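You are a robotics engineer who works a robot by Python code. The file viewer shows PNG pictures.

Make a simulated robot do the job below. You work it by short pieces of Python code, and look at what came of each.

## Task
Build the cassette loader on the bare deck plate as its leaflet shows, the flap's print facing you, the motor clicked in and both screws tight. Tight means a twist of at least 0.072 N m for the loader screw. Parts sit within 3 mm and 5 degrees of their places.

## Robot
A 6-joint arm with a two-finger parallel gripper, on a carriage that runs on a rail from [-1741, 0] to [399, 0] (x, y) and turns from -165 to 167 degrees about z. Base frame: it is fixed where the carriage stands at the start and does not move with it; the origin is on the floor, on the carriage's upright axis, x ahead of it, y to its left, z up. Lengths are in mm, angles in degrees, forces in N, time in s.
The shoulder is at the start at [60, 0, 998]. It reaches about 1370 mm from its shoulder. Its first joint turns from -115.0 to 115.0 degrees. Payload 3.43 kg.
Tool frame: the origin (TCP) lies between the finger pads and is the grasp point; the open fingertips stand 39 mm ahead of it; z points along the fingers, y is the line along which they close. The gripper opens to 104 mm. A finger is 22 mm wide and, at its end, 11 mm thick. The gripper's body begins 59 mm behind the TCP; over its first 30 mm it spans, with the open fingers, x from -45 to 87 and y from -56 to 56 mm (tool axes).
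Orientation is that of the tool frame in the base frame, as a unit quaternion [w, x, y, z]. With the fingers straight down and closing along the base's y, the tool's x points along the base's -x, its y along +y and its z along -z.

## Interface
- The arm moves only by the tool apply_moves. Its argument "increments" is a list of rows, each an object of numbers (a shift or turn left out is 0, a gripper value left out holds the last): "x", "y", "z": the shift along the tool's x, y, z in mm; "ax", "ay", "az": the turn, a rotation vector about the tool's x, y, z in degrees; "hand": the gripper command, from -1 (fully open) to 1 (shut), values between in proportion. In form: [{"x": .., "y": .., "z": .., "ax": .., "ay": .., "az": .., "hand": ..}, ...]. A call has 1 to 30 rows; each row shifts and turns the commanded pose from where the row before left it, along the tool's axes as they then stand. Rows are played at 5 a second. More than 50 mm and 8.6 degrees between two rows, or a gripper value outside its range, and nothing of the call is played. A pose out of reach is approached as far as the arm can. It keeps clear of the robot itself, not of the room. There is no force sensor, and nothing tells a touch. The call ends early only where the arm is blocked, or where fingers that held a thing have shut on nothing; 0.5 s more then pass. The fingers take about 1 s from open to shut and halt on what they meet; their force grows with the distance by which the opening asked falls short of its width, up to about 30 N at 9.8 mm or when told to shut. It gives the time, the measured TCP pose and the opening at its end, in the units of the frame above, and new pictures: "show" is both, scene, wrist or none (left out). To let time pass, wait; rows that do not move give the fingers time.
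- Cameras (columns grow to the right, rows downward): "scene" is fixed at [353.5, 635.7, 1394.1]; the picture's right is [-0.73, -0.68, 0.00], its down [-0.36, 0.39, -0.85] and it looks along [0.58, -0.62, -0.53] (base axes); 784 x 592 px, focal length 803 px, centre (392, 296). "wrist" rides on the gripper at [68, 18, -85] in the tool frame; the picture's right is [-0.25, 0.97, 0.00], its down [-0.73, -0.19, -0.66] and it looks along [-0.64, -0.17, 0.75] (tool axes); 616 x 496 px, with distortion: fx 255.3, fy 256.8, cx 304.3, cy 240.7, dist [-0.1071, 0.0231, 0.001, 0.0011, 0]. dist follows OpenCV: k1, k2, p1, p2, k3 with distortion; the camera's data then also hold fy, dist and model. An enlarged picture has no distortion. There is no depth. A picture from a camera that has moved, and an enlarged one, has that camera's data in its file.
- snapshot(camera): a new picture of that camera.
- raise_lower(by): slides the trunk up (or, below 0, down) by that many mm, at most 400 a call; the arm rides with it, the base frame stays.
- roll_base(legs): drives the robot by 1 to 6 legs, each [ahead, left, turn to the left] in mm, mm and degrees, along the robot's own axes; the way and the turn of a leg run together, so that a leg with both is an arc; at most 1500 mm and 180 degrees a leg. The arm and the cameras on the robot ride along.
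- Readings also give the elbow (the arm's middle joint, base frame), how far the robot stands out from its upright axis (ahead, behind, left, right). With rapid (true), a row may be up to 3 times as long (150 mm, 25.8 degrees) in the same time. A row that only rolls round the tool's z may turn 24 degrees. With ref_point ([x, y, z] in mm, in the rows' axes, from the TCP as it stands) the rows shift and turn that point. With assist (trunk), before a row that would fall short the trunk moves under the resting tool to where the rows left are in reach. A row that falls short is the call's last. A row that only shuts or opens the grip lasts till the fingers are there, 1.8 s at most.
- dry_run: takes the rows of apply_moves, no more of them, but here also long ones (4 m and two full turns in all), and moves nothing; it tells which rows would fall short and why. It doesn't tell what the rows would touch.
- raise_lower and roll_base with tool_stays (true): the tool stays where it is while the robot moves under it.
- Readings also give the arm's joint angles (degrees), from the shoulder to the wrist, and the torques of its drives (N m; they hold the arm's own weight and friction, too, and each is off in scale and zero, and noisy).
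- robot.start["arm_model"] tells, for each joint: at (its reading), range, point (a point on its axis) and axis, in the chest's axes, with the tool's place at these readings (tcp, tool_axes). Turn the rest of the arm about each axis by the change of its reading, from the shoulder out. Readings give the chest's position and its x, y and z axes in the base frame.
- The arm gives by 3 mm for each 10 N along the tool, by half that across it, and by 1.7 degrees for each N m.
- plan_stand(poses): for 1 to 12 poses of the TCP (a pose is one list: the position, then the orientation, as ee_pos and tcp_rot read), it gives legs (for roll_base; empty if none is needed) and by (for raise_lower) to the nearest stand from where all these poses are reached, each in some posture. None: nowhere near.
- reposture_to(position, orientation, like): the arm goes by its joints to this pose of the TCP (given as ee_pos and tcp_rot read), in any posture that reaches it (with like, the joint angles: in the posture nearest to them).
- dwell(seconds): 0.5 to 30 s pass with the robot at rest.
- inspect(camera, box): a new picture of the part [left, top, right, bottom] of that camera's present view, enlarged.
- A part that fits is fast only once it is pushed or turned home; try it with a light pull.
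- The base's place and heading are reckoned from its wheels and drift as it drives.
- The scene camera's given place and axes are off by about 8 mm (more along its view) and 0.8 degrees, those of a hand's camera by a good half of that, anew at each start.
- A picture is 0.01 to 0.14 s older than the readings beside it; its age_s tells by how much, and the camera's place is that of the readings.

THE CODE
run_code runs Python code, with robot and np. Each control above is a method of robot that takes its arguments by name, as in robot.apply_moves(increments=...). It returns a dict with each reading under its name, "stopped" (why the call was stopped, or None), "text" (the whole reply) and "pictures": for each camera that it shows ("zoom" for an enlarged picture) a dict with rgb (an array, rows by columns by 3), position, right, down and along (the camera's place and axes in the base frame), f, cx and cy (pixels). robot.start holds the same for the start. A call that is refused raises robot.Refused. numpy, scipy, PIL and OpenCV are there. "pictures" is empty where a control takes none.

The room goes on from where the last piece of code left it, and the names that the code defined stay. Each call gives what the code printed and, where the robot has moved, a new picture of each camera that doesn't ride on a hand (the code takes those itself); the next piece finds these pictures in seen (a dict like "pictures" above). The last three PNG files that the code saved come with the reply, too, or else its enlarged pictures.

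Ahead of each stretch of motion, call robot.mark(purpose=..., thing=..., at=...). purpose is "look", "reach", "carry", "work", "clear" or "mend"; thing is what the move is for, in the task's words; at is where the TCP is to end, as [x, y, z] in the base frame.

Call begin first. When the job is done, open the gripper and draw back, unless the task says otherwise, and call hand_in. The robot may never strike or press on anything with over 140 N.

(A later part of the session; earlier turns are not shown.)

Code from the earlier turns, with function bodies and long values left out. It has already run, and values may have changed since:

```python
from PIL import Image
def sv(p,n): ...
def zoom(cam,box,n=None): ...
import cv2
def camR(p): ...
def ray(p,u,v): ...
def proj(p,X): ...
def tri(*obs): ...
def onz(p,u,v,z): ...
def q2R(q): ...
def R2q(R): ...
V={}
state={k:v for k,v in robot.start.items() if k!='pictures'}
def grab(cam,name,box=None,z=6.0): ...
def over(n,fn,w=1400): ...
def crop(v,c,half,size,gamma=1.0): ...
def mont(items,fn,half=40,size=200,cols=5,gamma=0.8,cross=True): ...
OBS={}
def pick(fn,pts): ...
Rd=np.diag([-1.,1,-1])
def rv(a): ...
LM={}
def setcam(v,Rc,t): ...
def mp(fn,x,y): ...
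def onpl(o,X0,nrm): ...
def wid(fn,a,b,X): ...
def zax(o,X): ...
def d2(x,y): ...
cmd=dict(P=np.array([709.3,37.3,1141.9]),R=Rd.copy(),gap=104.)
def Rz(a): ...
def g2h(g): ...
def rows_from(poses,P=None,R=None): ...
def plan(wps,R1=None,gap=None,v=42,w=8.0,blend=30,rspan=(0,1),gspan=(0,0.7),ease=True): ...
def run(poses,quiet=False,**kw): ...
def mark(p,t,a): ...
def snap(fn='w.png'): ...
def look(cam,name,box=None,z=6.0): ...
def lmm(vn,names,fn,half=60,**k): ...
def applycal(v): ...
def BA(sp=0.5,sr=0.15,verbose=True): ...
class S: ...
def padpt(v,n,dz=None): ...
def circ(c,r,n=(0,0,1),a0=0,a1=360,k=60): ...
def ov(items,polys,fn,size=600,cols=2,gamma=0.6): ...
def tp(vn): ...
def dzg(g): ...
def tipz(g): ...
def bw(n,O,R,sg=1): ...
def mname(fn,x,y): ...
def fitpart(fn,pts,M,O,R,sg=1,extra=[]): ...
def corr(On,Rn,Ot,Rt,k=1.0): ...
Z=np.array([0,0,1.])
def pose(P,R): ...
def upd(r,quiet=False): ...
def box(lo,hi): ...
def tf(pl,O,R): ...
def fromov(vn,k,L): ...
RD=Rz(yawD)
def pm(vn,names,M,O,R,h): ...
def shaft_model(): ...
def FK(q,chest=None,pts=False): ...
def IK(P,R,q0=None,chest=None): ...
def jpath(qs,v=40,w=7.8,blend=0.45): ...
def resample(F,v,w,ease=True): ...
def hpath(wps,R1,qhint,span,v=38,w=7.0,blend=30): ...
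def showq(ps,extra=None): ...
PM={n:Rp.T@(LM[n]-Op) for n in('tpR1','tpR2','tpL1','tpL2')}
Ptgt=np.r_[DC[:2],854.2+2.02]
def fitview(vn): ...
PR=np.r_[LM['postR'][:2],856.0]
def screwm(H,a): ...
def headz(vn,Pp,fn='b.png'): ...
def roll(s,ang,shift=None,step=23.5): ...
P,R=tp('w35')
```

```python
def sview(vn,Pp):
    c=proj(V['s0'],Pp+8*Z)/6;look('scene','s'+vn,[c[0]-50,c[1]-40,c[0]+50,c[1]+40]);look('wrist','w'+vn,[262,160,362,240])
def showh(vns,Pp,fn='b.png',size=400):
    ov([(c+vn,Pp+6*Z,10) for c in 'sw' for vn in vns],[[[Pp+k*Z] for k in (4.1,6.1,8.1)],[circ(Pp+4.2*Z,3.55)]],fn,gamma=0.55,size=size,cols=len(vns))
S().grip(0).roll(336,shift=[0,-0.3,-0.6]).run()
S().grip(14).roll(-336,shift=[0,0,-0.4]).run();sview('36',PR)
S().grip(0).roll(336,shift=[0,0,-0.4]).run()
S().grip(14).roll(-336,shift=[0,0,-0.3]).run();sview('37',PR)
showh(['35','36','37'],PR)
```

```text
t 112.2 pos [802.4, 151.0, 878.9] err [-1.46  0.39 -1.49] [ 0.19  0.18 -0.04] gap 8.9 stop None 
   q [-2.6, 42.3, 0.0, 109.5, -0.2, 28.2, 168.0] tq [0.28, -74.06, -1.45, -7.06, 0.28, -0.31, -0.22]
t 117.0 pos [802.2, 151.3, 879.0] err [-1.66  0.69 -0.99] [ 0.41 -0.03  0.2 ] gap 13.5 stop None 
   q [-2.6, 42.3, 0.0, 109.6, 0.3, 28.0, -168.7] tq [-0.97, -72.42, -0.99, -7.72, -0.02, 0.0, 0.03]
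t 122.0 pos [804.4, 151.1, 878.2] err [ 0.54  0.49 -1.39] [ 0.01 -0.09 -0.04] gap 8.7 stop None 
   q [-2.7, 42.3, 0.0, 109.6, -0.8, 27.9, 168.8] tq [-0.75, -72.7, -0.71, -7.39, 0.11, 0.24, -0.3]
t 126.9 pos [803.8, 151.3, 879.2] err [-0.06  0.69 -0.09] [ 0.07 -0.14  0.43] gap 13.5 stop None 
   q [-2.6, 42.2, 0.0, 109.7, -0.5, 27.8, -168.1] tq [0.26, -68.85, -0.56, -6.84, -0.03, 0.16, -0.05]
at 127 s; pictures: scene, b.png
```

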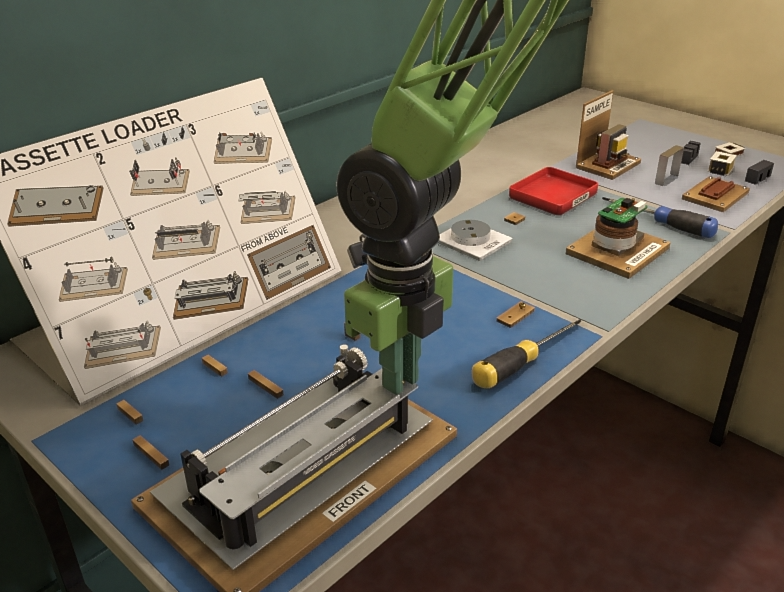

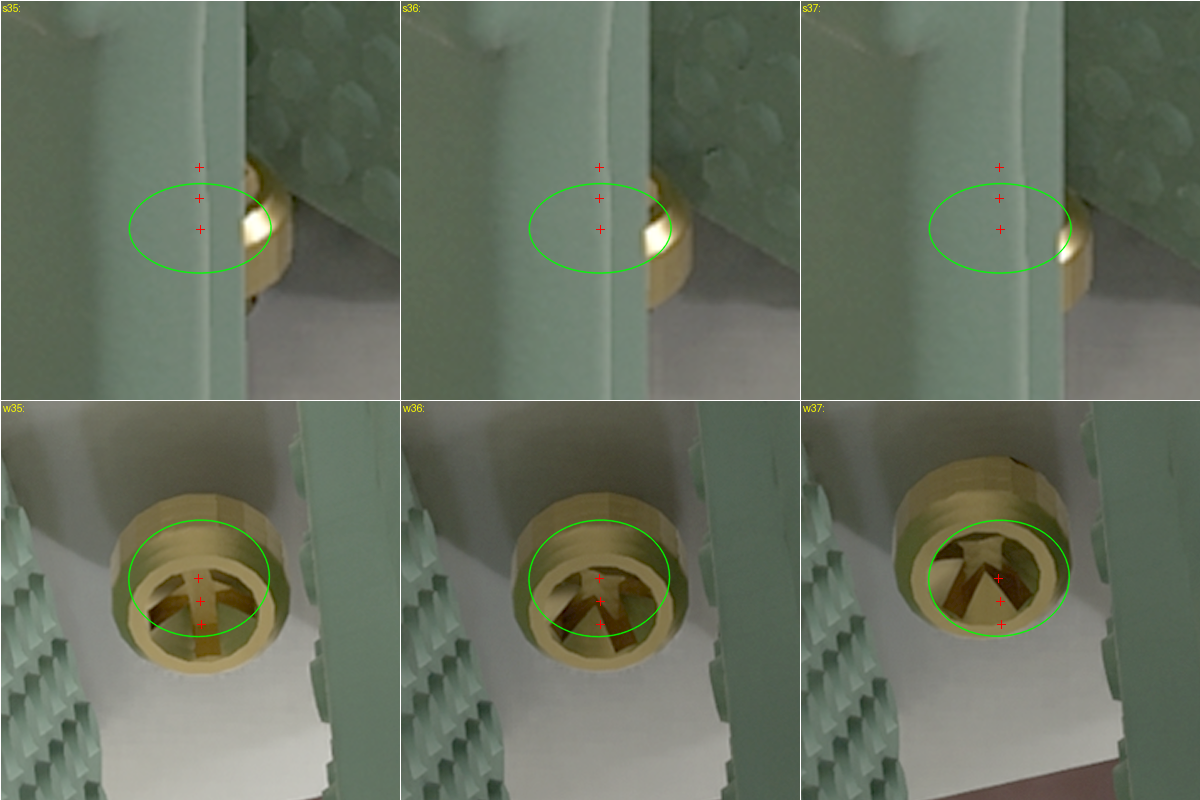

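```python
look('scene','s38',[170,350,440,560]);over('s38','a.png',1300)
mont(pm('s29',['tpR2','tpL1','tpL2'],PM,Ptgt,RD,60)+pm('s38',['tpR2','tpL1','tpL2'],PM,Ptgt,RD,60),'c.png',size=300,cols=3,gamma=0.6)
ov([('s36',PR+5*Z,24),('s37',PR+5*Z,24)],[[[PR]]],'b.png',gamma=0.55,size=600)
```

```text
s38 (1260, 1620, 3) scale 1.2461538461538462
at 127 s; pictures: a.png, c.png, b.png
```

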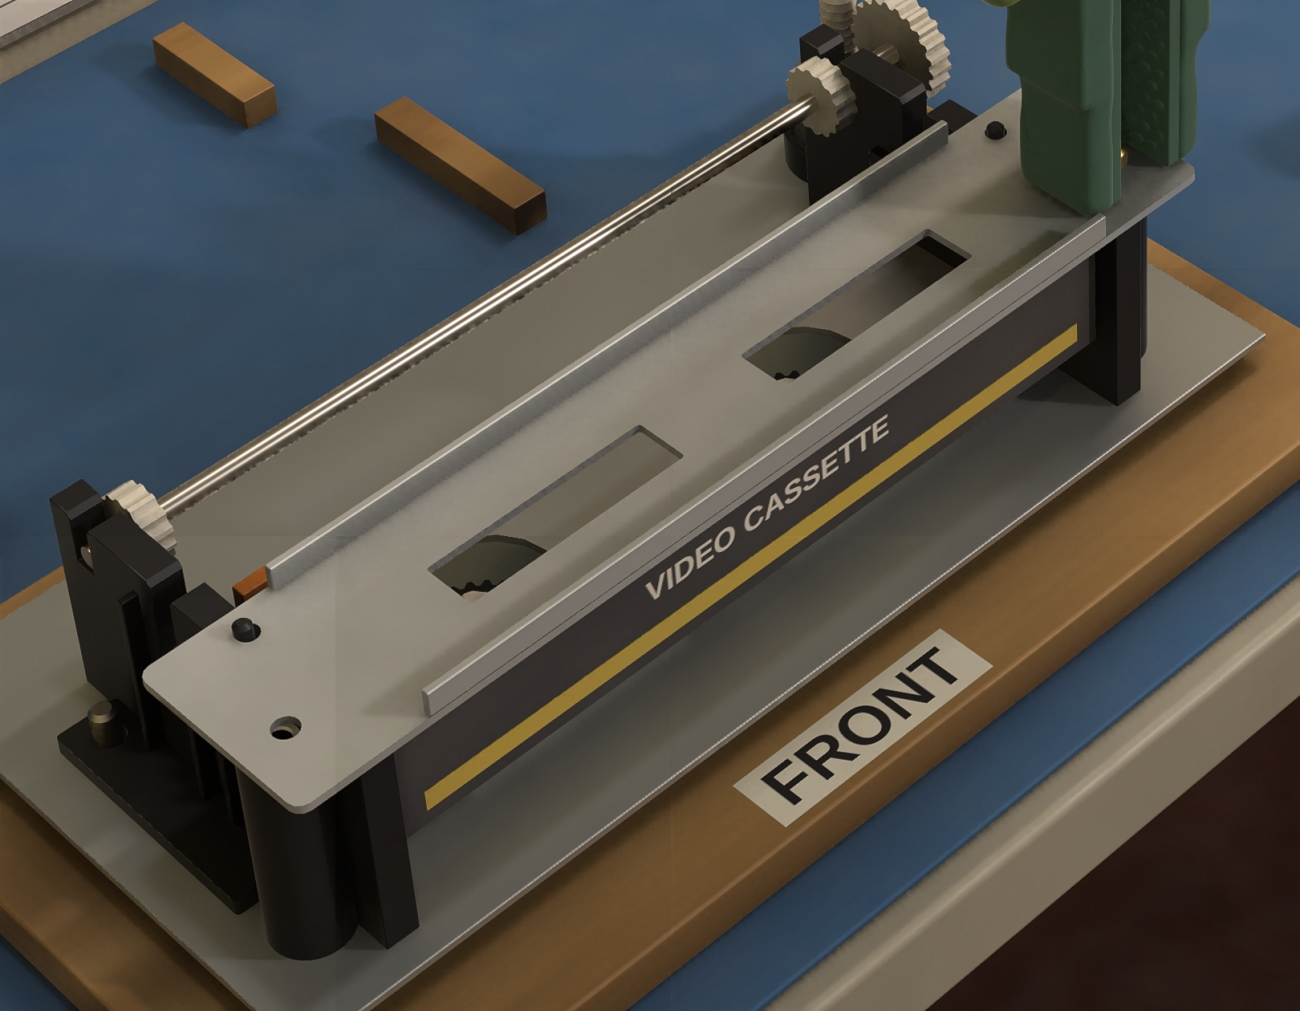

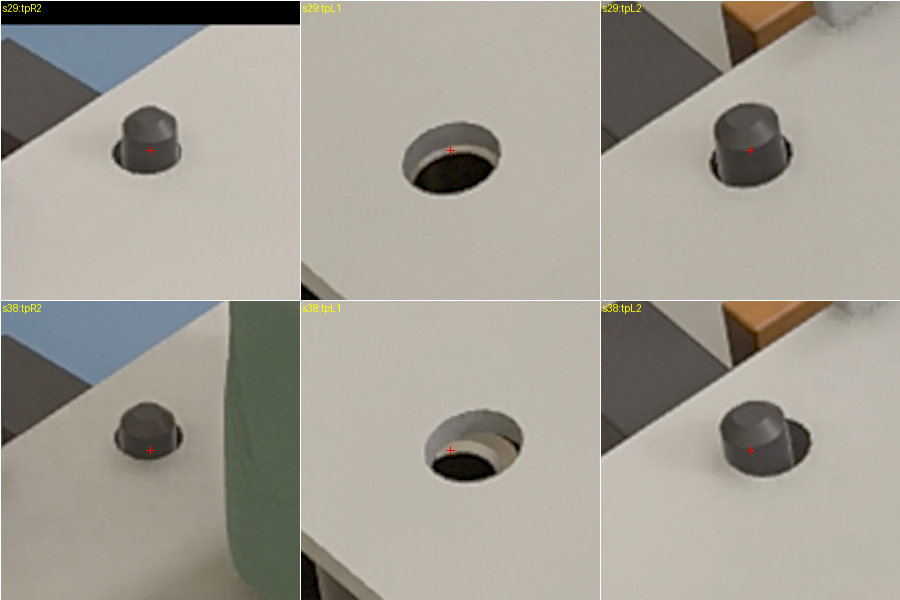

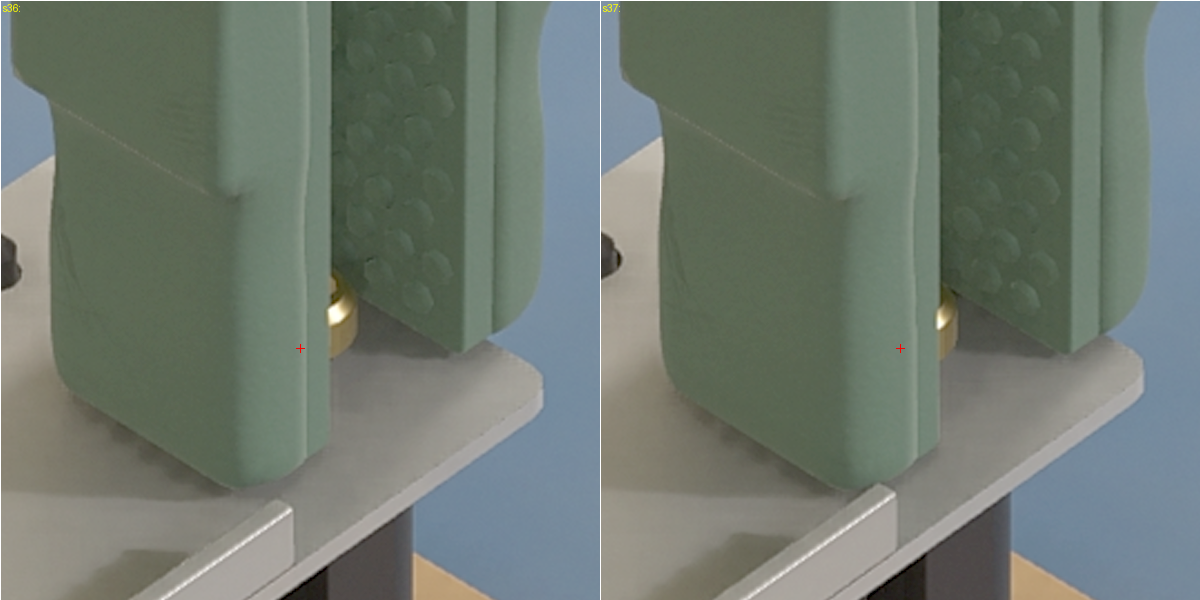

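```python
for a,b in [((451,158),(474,446)),((147,154),(149,438)),((751,160),(770,447))]:
    A=onz(*mp('c.png',*a),855.8);B=onz(*mp('c.png',*b),855.8);print(A,B,B-A)
for a,b in [((292,510),(895,493)),((541,390),(1142,375))]:
    A=onz(*mp('b.png',*a),858);B=onz(*mp('b.png',*b),858);print(B-A)
pick('b.png',[(461,354,'pad+-t'),(330,443,'pad--t'),(1070,354,'pad+-t'),(939,443,'pad--t')])
look('wrist','w37',[0,0,616,330]);over('w37','c.png')
def track(src,dst,names,h=45,sr=70):
    for n in names:
        uv=OBS[(src,n)];c=np.round(uv).astype(int);t=cv2.cvtColor(V[src]['rgb'][c[1]-h:c[1]+h,c[0]-h:c[0]+h],cv2.COLOR_RGB2GRAY)
        p=np.round(proj(V[dst],LM[n])).astype(int);H_=h+sr;s=cv2.cvtColor(V[dst]['rgb'][p[1]-H_:p[1]+H_,p[0]-H_:p[0]+H_],cv2.COLOR_RGB2GRAY)
        m=cv2.matchTemplate(s,t,cv2.TM_CCOEFF_NORMED);_,mx,_,l=cv2.minMaxLoc(m);OBS[(dst,n)]=uv-c+p-sr+np.array(l);print(n,round(mx,2),end=' ')
track('w35','w37',['scrFR','hubR','hubL'],h=65);fitview('w37')
```

```text
[803.59 378.3  855.8 ] [803.35 376.78 855.8 ] [-0.24 -1.52  0.  ]
[828.56 160.74 855.8 ] [829.74 159.32 855.8 ] [ 1.18 -1.42  0.  ]
[828.38 368.45 855.8 ] [828.41 366.99 855.8 ] [ 0.03 -1.46  0.  ]
[ 1.23 -1.67  0.  ]
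[ 1.19 -1.45  0.  ]
w37 (2299, 4225, 3) scale 3.017857142857143
scrFR 0.99 hubR 0.98 hubL 0.99 w37 P [802.55 150.63 879.59] d [-1.25 -0.67  0.39  0.1  -0.13  0.02] vs cmd [-1.31  0.02  0.29] [ 0.17 -0.27  0.45] res [0.9 1.4 0.7 1.2 2.1]
at 127 s; pictures: c.png
```

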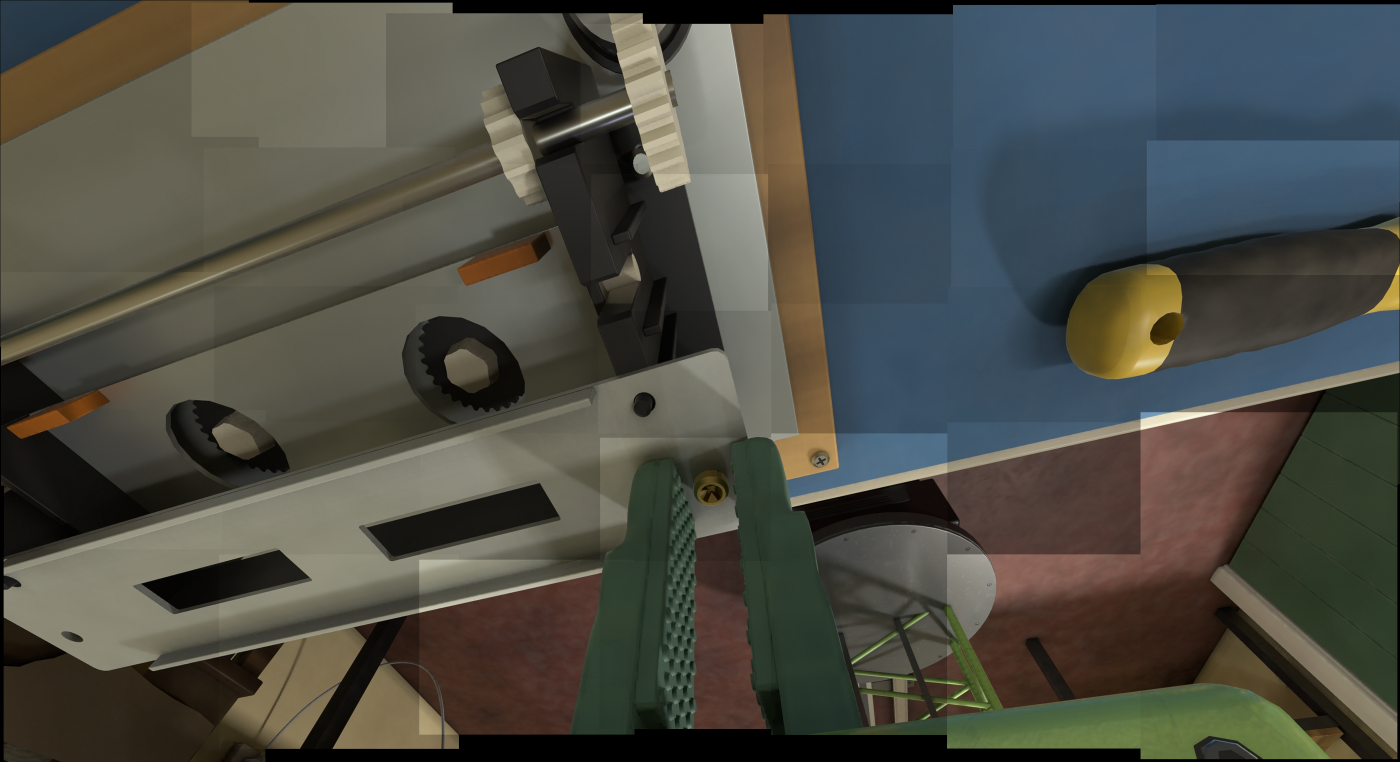

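```python
Pc=cmd['P'].copy()
mark('mend','top plate',Pc+[-1.6,1.7,0])
S().go(Pc+[-1.6,1.7,0],v=1.2,ease=False).run()
def platechk(vn,fn='c.png'):
    look('scene','s'+vn+'0',[330,340,450,420]);look('scene','s'+vn+'1',[170,450,290,530])
    mont(pm('s29',['tpR2','tpL1','tpL2'],PM,Ptgt,RD,60)+pm('s'+vn+'0',['tpR2'],PM,Ptgt,RD,60)+pm('s'+vn+'1',['tpL1','tpL2'],PM,Ptgt,RD,60),fn,size=300,cols=3,gamma=0.6)
platechk('39')
```

```text
t 127.7 pos [800.6, 152.7, 879.5] err [-1.66  0.39  0.21] [ 0.07 -0.26  0.31] gap 12.8 stop None 
   q [-2.8, 42.2, 0.0, 109.9, -0.6, 27.5, -167.8] tq [-2.0, -69.75, -2.06, -6.65, 0.2, 0.15, -0.13]
at 128 s; pictures: scene, c.png
```

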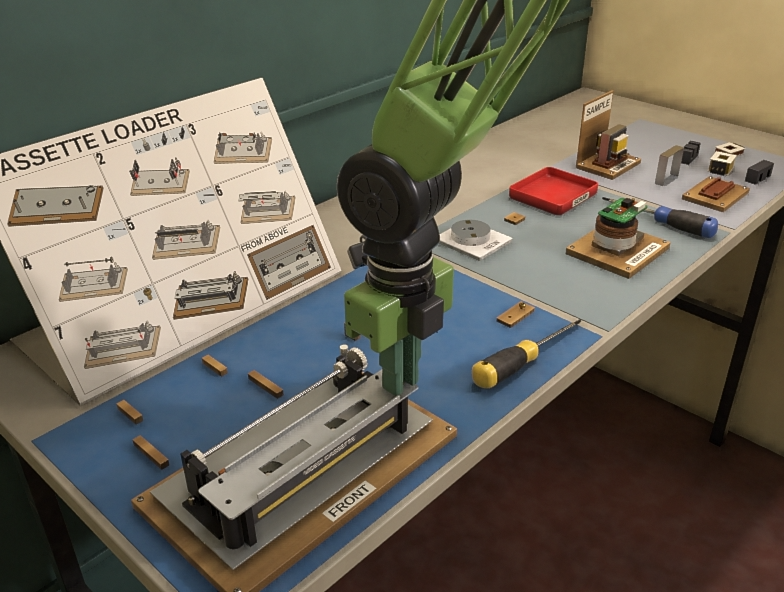

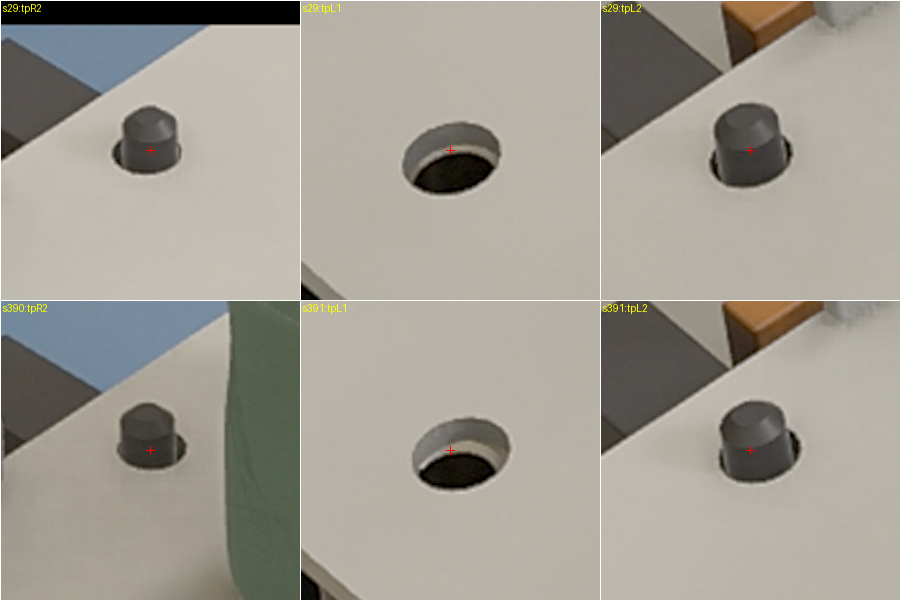

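```python
C0=np.array([804.0,150.6,881.3])
mark('work','screw',C0)
S().go(cmd['P']+[0,0,2.0],v=2,ease=False).go(C0,v=3,ease=False).wait().grip(0).roll(336,shift=[0,0,-0.6]).run()
S().go(C0,v=3,ease=False).grip(13.5).roll(-290).run();sview('40',PR)
showh(['34','40'],PR,size=500)
platechk('41')
```

```text
t 133.0 pos [801.3, 150.6, 878.9] err [-2.7  0.  -1.8] [ 0.21  0.06 -0.15] gap 8.8 stop None 
   q [-2.6, 42.3, 0.0, 109.6, -0.4, 28.0, 168.3] tq [1.25, -75.81, -1.11, -8.74, -0.15, -0.52, -0.18]
t 137.2 pos [801.8, 151.2, 880.2] err [-2.2  0.6 -1.1] [0.36 0.05 0.23] gap 13.0 stop None 
   q [-2.6, 42.2, 0.0, 109.5, -0.1, 28.2, -122.3] tq [0.3, -71.7, -1.34, -7.91, 0.13, -0.14, -0.04]
at 137 s; pictures: scene, b.png, c.png
```

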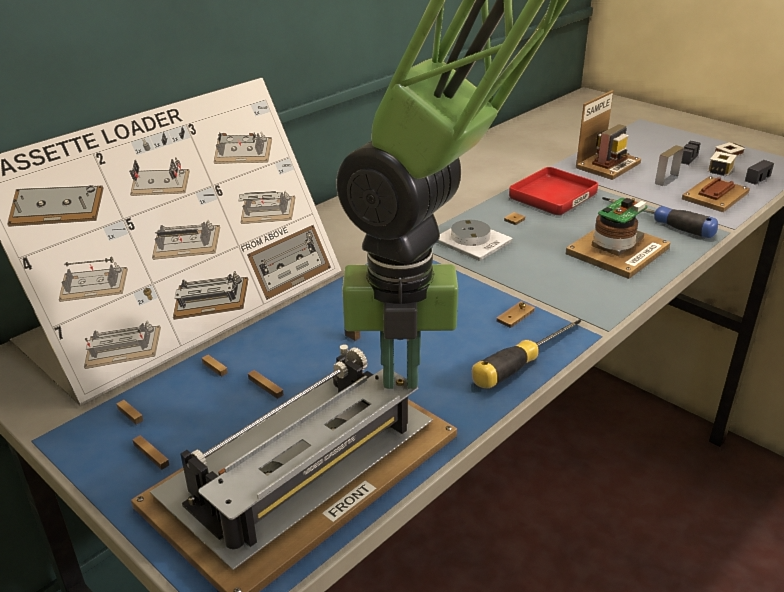

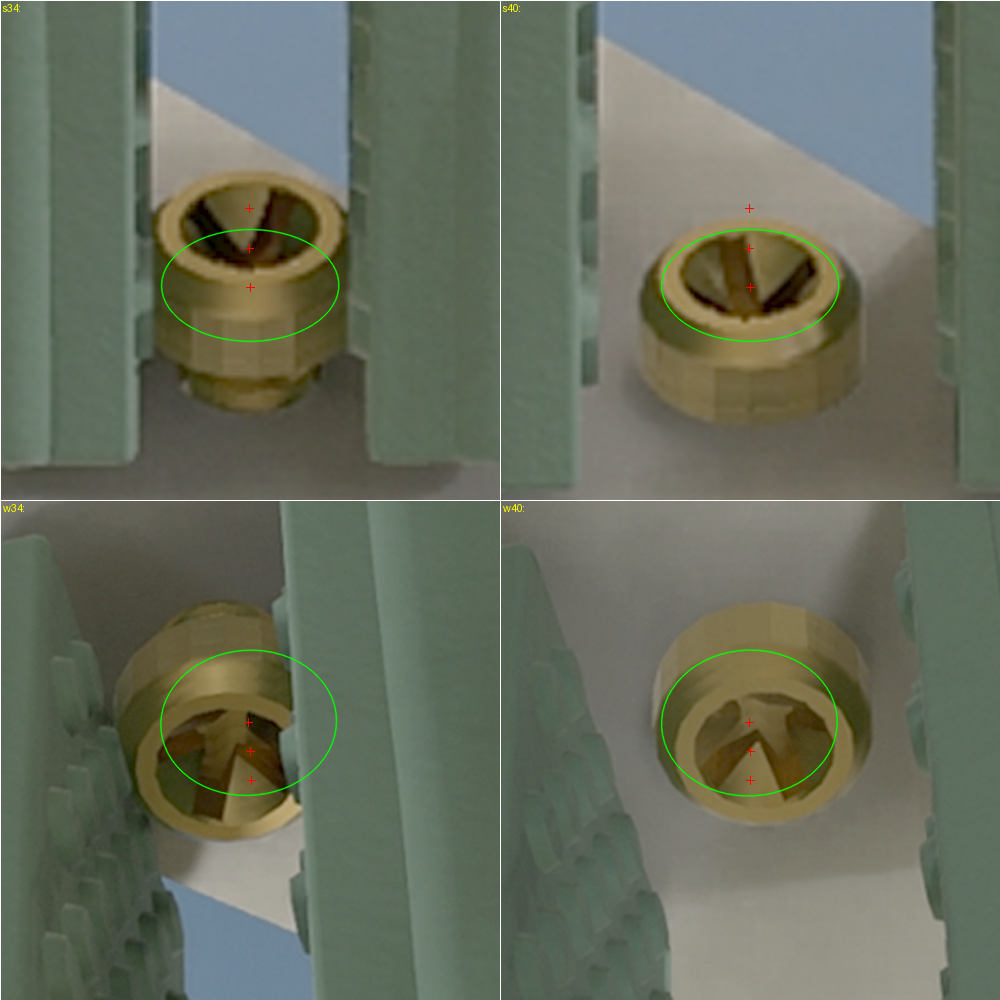

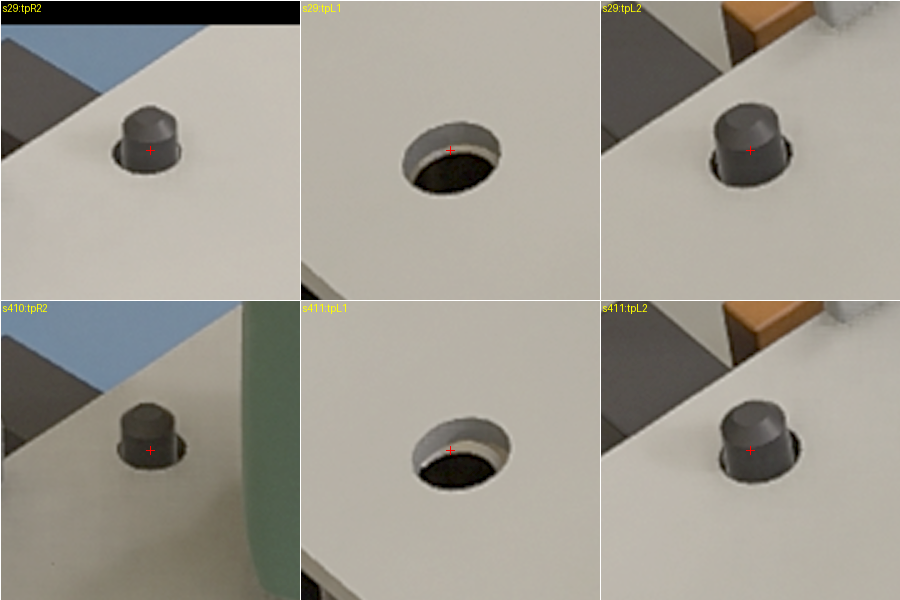

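```python
def rollslow(s,ang,shift=None):
    s.roll(ang-10,shift)
    for a in(6,3,1): s.roll(a)
    return s
S.rollslow=rollslow
def topv(vn,H,R=None,half=5.5,size=300):
    R=np.eye(3) if R is None else R
    g=(np.arange(size)+.5)/size*2*half-half;U,W_=np.meshgrid(g,-g)
    X=np.array(H)+np.c_[U.ravel(),W_.ravel(),0*U.ravel()]@R.T;q=proj(V[vn],X).reshape(size,size,2).astype('f4')-0.5
    return (255*(cv2.remap(V[vn]['rgb'],q[...,0],q[...,1],cv2.INTER_CUBIC)/255.)**0.55).astype('u1')
def inhand(vns,fn='a.png',size=330):
    its=[]
    for vn in vns:
        P,R=tp('w'+vn);its.append(('w'+vn,'',proj(V['w'+vn],P+R@[0,0,20]),110))
    mont(its,fn,size=size,cols=min(4,len(its)),gamma=0.55)
C0=C0+[0.5,0.35,0]
S().go(C0-0.5*Z,v=3,ease=False).grip(0).run();sview('42',PR)
S().rollslow(180,shift=[0,0,-0.3]).run();sview('43',PR)
inhand(['42','43']);showh(['42','43'],PR,size=450)
```

```text
t 138.1 pos [801.9, 151.6, 879.8] err [-2.6   0.65 -1.  ] [0.25 0.1  0.08] gap 8.9 stop None 
   q [-2.6, 42.2, 0.0, 109.5, -0.1, 28.2, -122.1] tq [-0.42, -71.78, -0.65, -8.29, 0.15, -0.34, -0.16]
t 141.0 pos [803.7, 150.0, 878.5] err [-0.8  -0.95 -2.  ] [ 0.37 -0.21  0.23] gap 8.9 stop None 
   q [-2.6, 42.2, 0.0, 109.6, -0.2, 27.8, 57.9] tq [-0.96, -74.03, -2.01, -7.4, 0.15, 0.11, -0.33]
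at 141 s; pictures: scene, a.png, b.png
```

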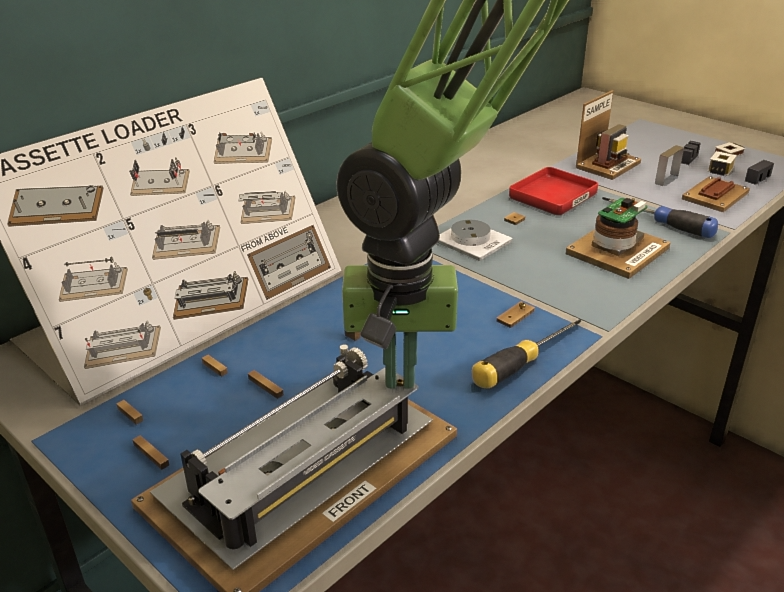

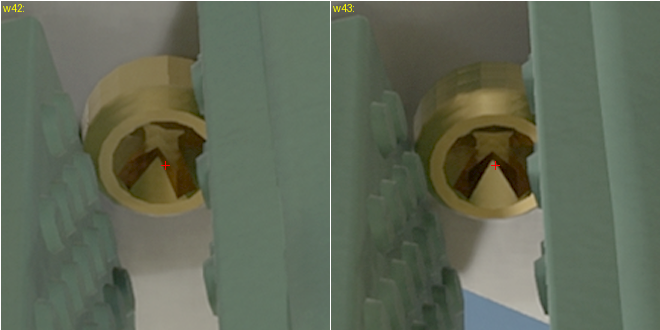

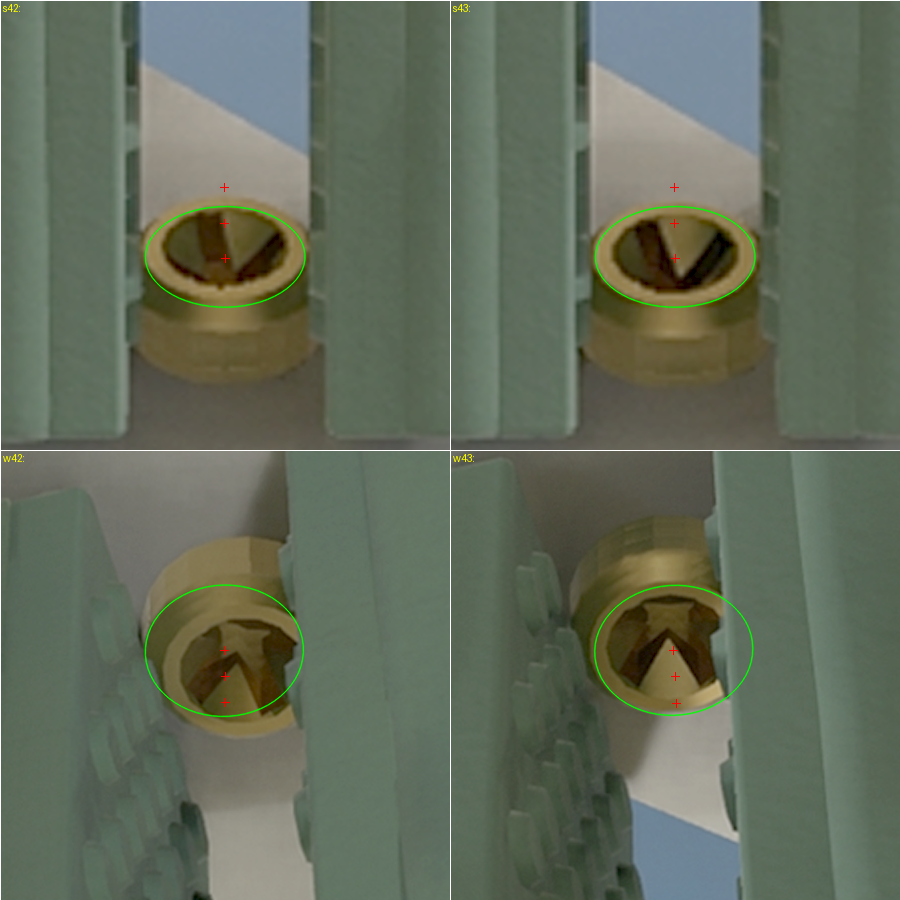

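```python
S().roll(8).roll(8).roll(7).roll(4).roll(2).roll(1).run();sview('44',PR)
look('wrist','w44',[0,0,616,330]);over('w44','c.png')
inhand(['42','43','44'])
def fine(vns,Pp,fn='b.png'):
    mont([('s'+vn,'',proj(V['s'+vn],Pp+3*Z),36) for vn in vns],fn,size=400,cols=min(len(vns),3),gamma=0.55)
fine(['40','42','43','44'],PR)
```

```text
t 142.7 pos [803.8, 150.1, 878.4] err [-0.7  -0.85 -2.1 ] [ 0.18 -0.14  0.24] gap 8.9 stop None 
   q [-2.6, 42.3, 0.0, 109.6, -0.2, 27.9, 87.7] tq [-0.29, -73.75, -1.29, -8.36, 0.19, -0.54, -0.04]
w44 (2299, 4225, 3) scale 3.017857142857143
at 143 s; pictures: scene, c.png, a.png, b.png
```

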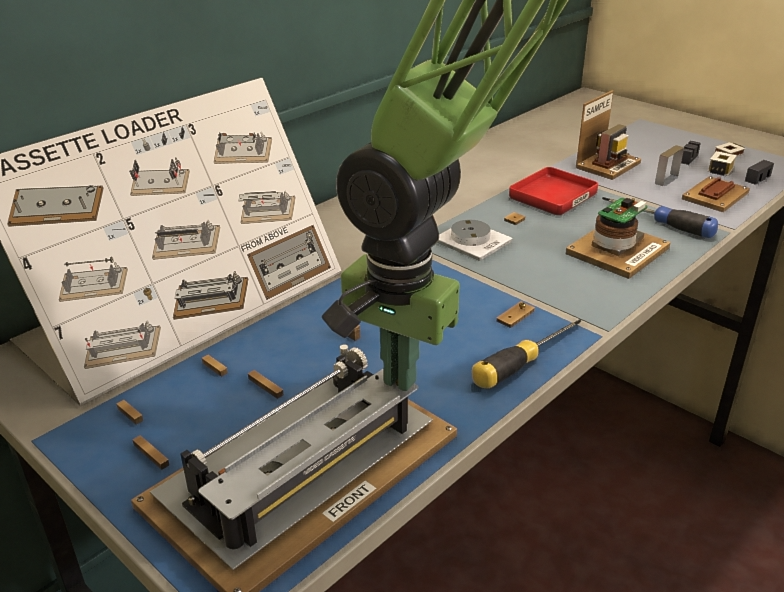

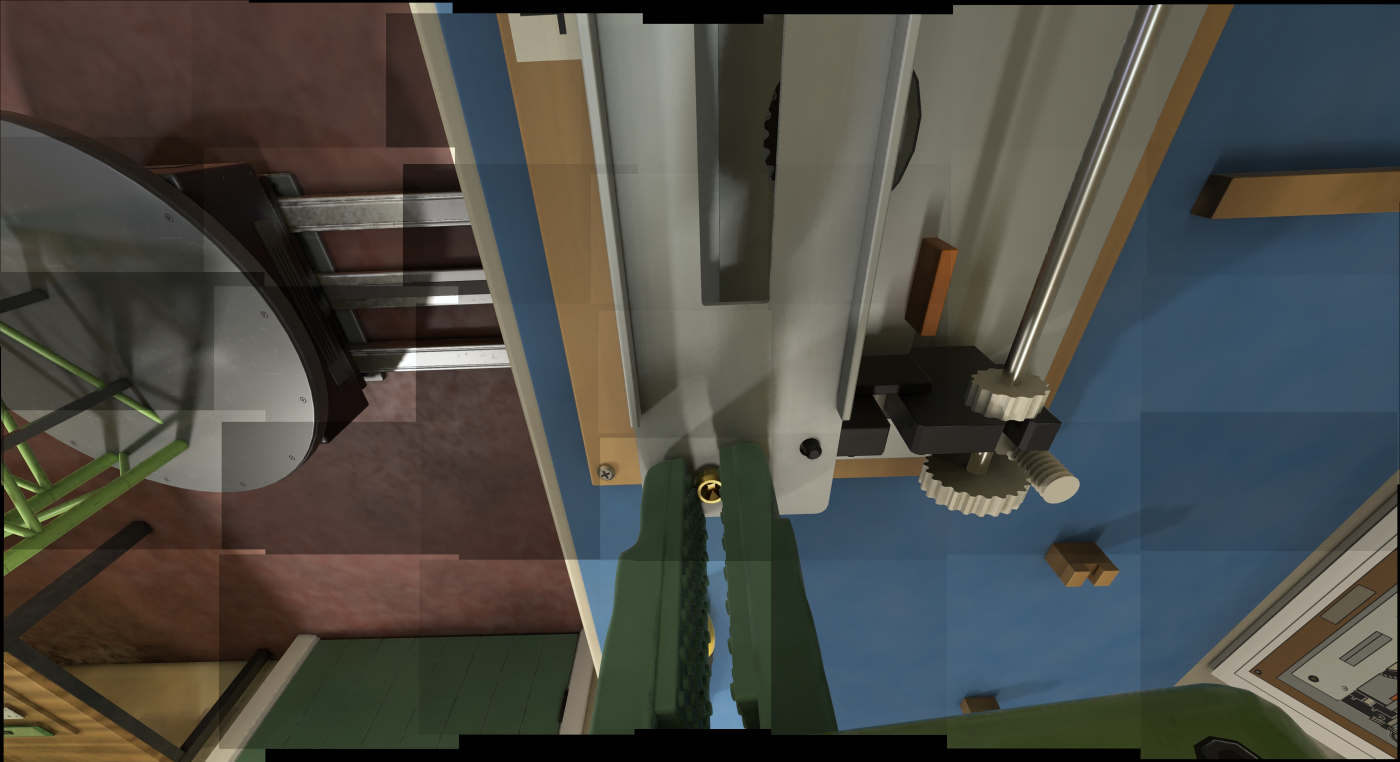

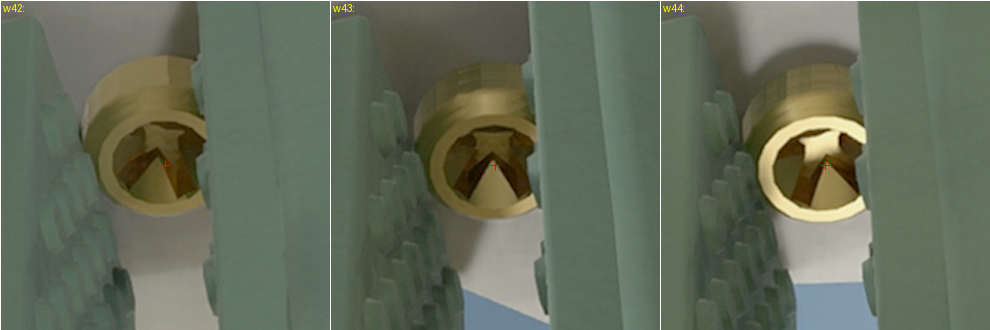

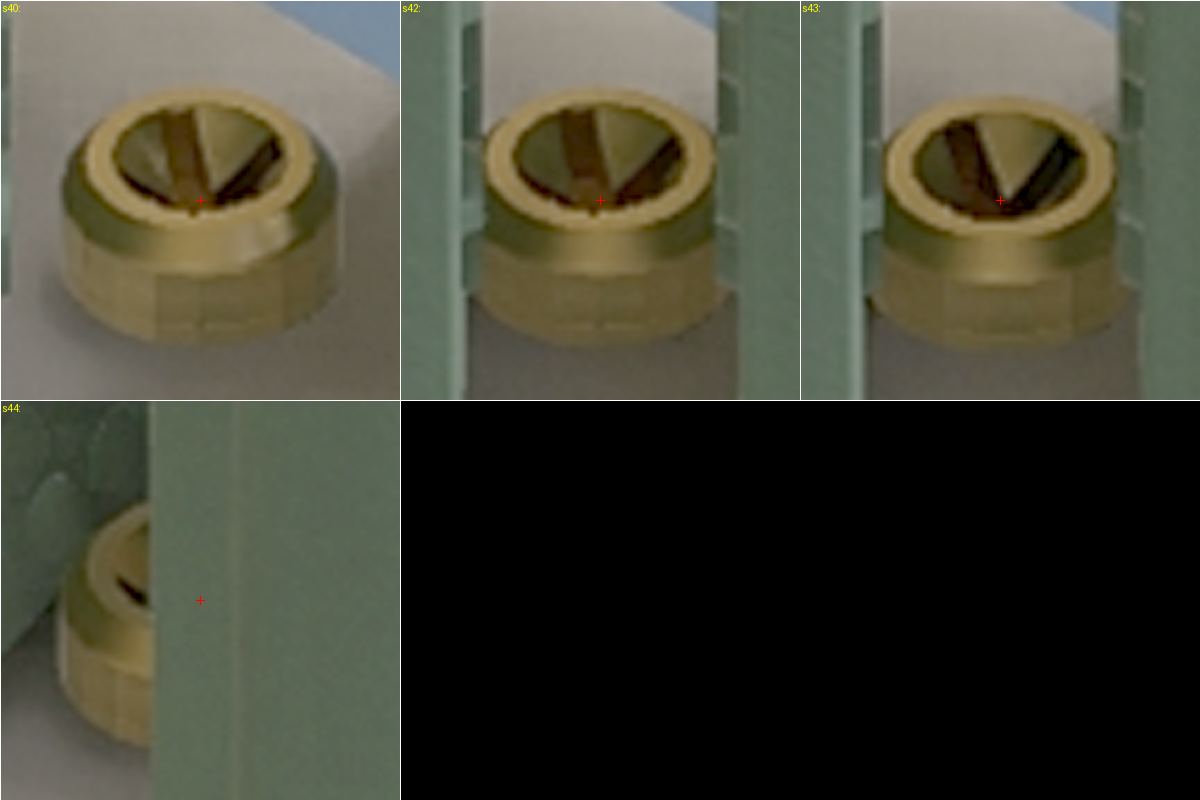

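```python
def slow30(): return S().roll(8).roll(8).roll(7).roll(4).roll(2).roll(1)
def tops(vns,fn='a.png',size=330):
    ims=[]
    for vn in vns:
        P,R=tp('w'+vn);im=topv('w'+vn,P+R@[0.2,0,19.6],R@np.diag([1,-1,-1]),size=size).copy()
        for a in range(0,360,15):
            c,s=np.cos(np.radians(a)),-np.sin(np.radians(a));m=size/2;cv2.line(im,(int(m+c*m*.8),int(m+s*m*.8)),(int(m+c*m*(.95 if a%45==0 else .87)),int(m+s*m*(.95 if a%45==0 else .87))),(255,0,0),1,cv2.LINE_AA)
        cv2.putText(im,vn,(3,15),0,0.5,(255,255,0));ims.append(im)
    while len(ims)%4 and len(ims)>4: ims.append(ims[0]*0)
    Image.fromarray(np.vstack([np.hstack(ims[i:i+4]) for i in range(0,len(ims),4)])).save(fn)
slow30().run();sview('45',PR)
tops(['42','43','44','45'])
```

```text
t 144.0 pos [803.8, 150.4, 878.4] err [-0.7  -0.55 -2.1 ] [ 0.18 -0.03  0.42] gap 8.9 stop None 
   q [-2.6, 42.3, 0.0, 109.5, -0.4, 28.2, 117.8] tq [-0.98, -72.01, -0.74, -7.77, 0.01, 0.24, -0.19]
at 144 s; pictures: scene, a.png
```

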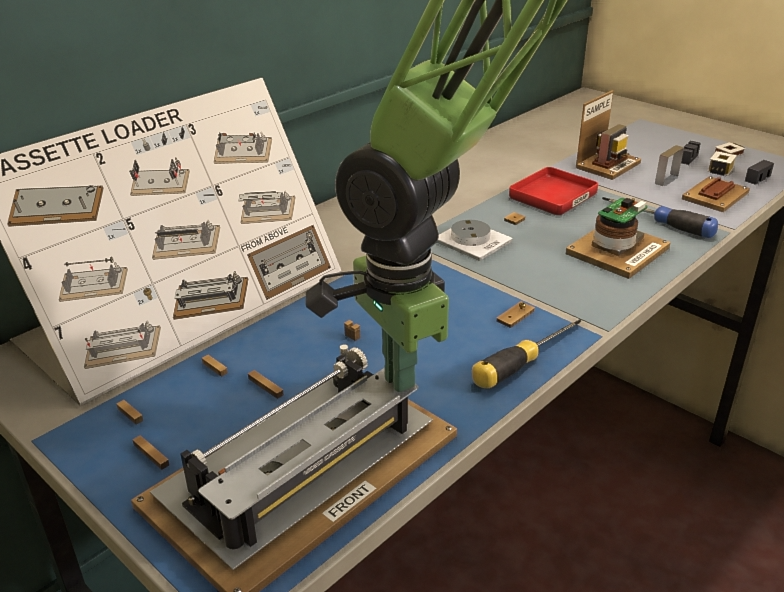

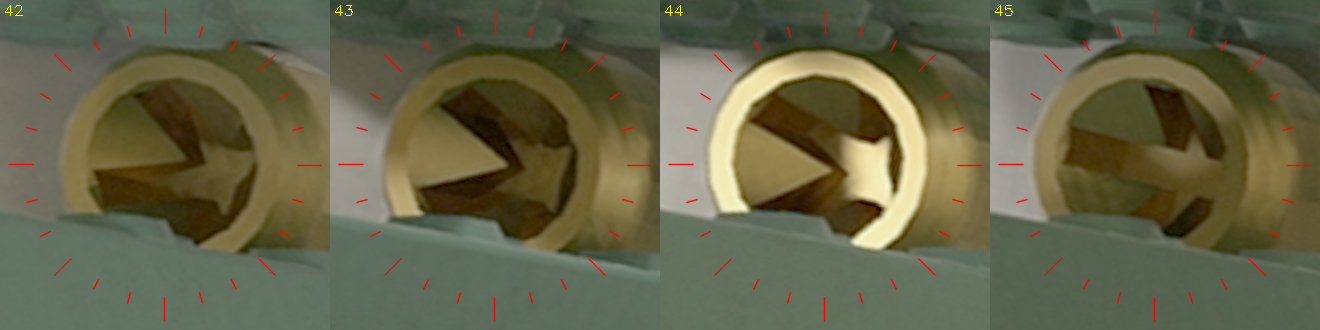

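```python
Pc=cmd['P'].copy()
for i,dz in enumerate((4.0,7.0)):
    S().go(Pc+dz*Z,v=2,ease=False).run();sview(str(46+i),PR)
    if state['finger_gap']<8 or state['ee_pos'][2]>882: break
inhand(['45','46','47'] if 'w47' in V else ['45','46'])
```

```text
t 144.6 pos [803.8, 150.4, 878.4] err [-0.7  -0.55 -6.1 ] [0.21 0.13 0.33] gap 8.9 stop None 
   q [-2.6, 42.2, 0.0, 109.5, -0.4, 28.2, 117.9] tq [0.09, -84.2, -1.24, -10.36, 0.26, 0.0, -0.07]
t 145.4 pos [803.5, 151.1, 881.4] err [-1.    0.15 -6.1 ] [0.12 0.06 0.33] gap 8.9 stop None 
   q [-2.6, 42.1, 0.0, 109.4, -0.4, 28.4, 117.9] tq [0.89, -89.71, -0.67, -12.33, -0.1, -0.26, -0.06]
at 145 s; pictures: scene, a.png
```

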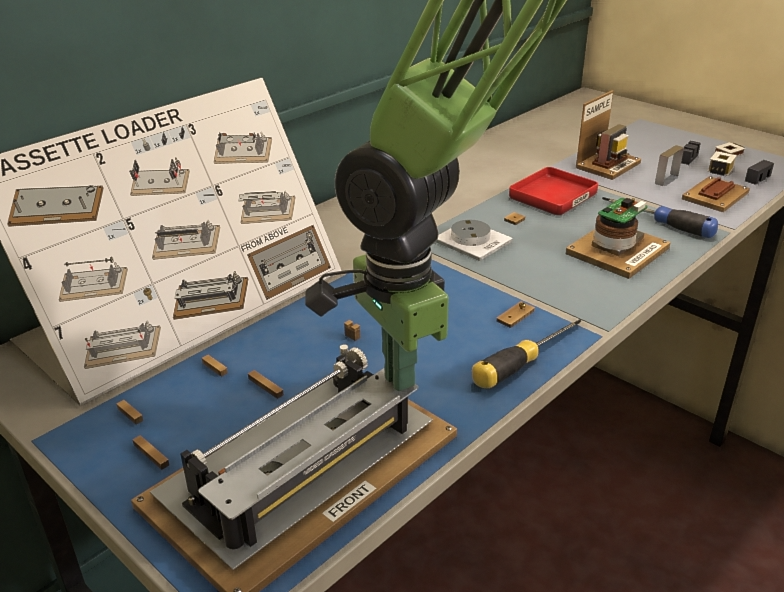

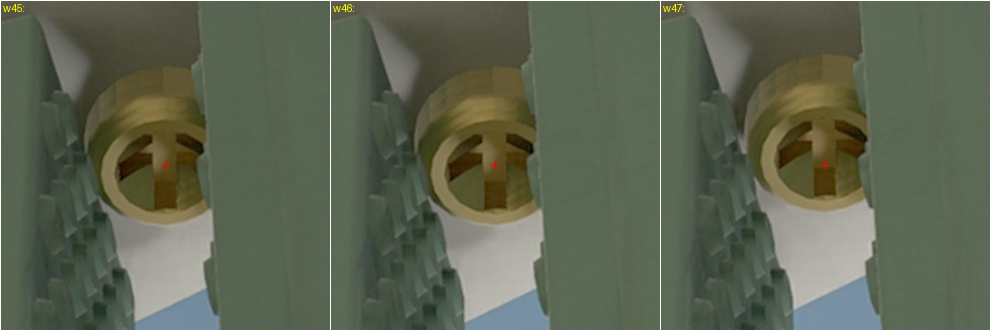

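```python
mark('clear','screw',Pc+30*Z)
S().go(Pc+2*Z,v=5,ease=False).grip(16).run(quiet=True)
G=LM['s2']+[0,0,17.6]
mark('reach','screw',G)
S().go([*cmd['P'][:2],905],[820,80,900],[G[0]+1,G[1]-0.8,860],G+[1,-0.8,10+1.5],R1=rv([-0.3,0,0])@Rd,rspan=(0.05,0.9),blend=14,v=38).run()
look('wrist','w48',[0,0,616,330]);over('w48','c.png')
look('scene','s48',[460,260,590,400])
mont([('w48',n,proj(V['w48'],LM[n]),80) for n in('s2',)]+[('s48',n,proj(V['s48'],padpt(V['s48'],n)),30) for n in('pad-+t','pad++t')]+[('w48','scrBR',proj(V['w48'],LM['scrBR']),80)],'a.png',size=300,cols=4,gamma=0.5)
tops(['33','34','35','36','37','40','42','43'],'b.png')
```

```text
t 150.1 pos [850.6, -144.2, 825.1] err [ 0.7   0.21 -0.45] [0.3  0.11 0.11] gap 15.7 stop None 
   q [19.1, 48.3, 0.0, 103.3, -0.2, 28.4, -10.9] tq [-0.03, -76.1, -0.97, -7.08, -0.17, -0.06, -0.06]
w48 (2299, 4225, 3) scale 3.017857142857143
at 150 s; pictures: scene, c.png, a.png, b.png
```

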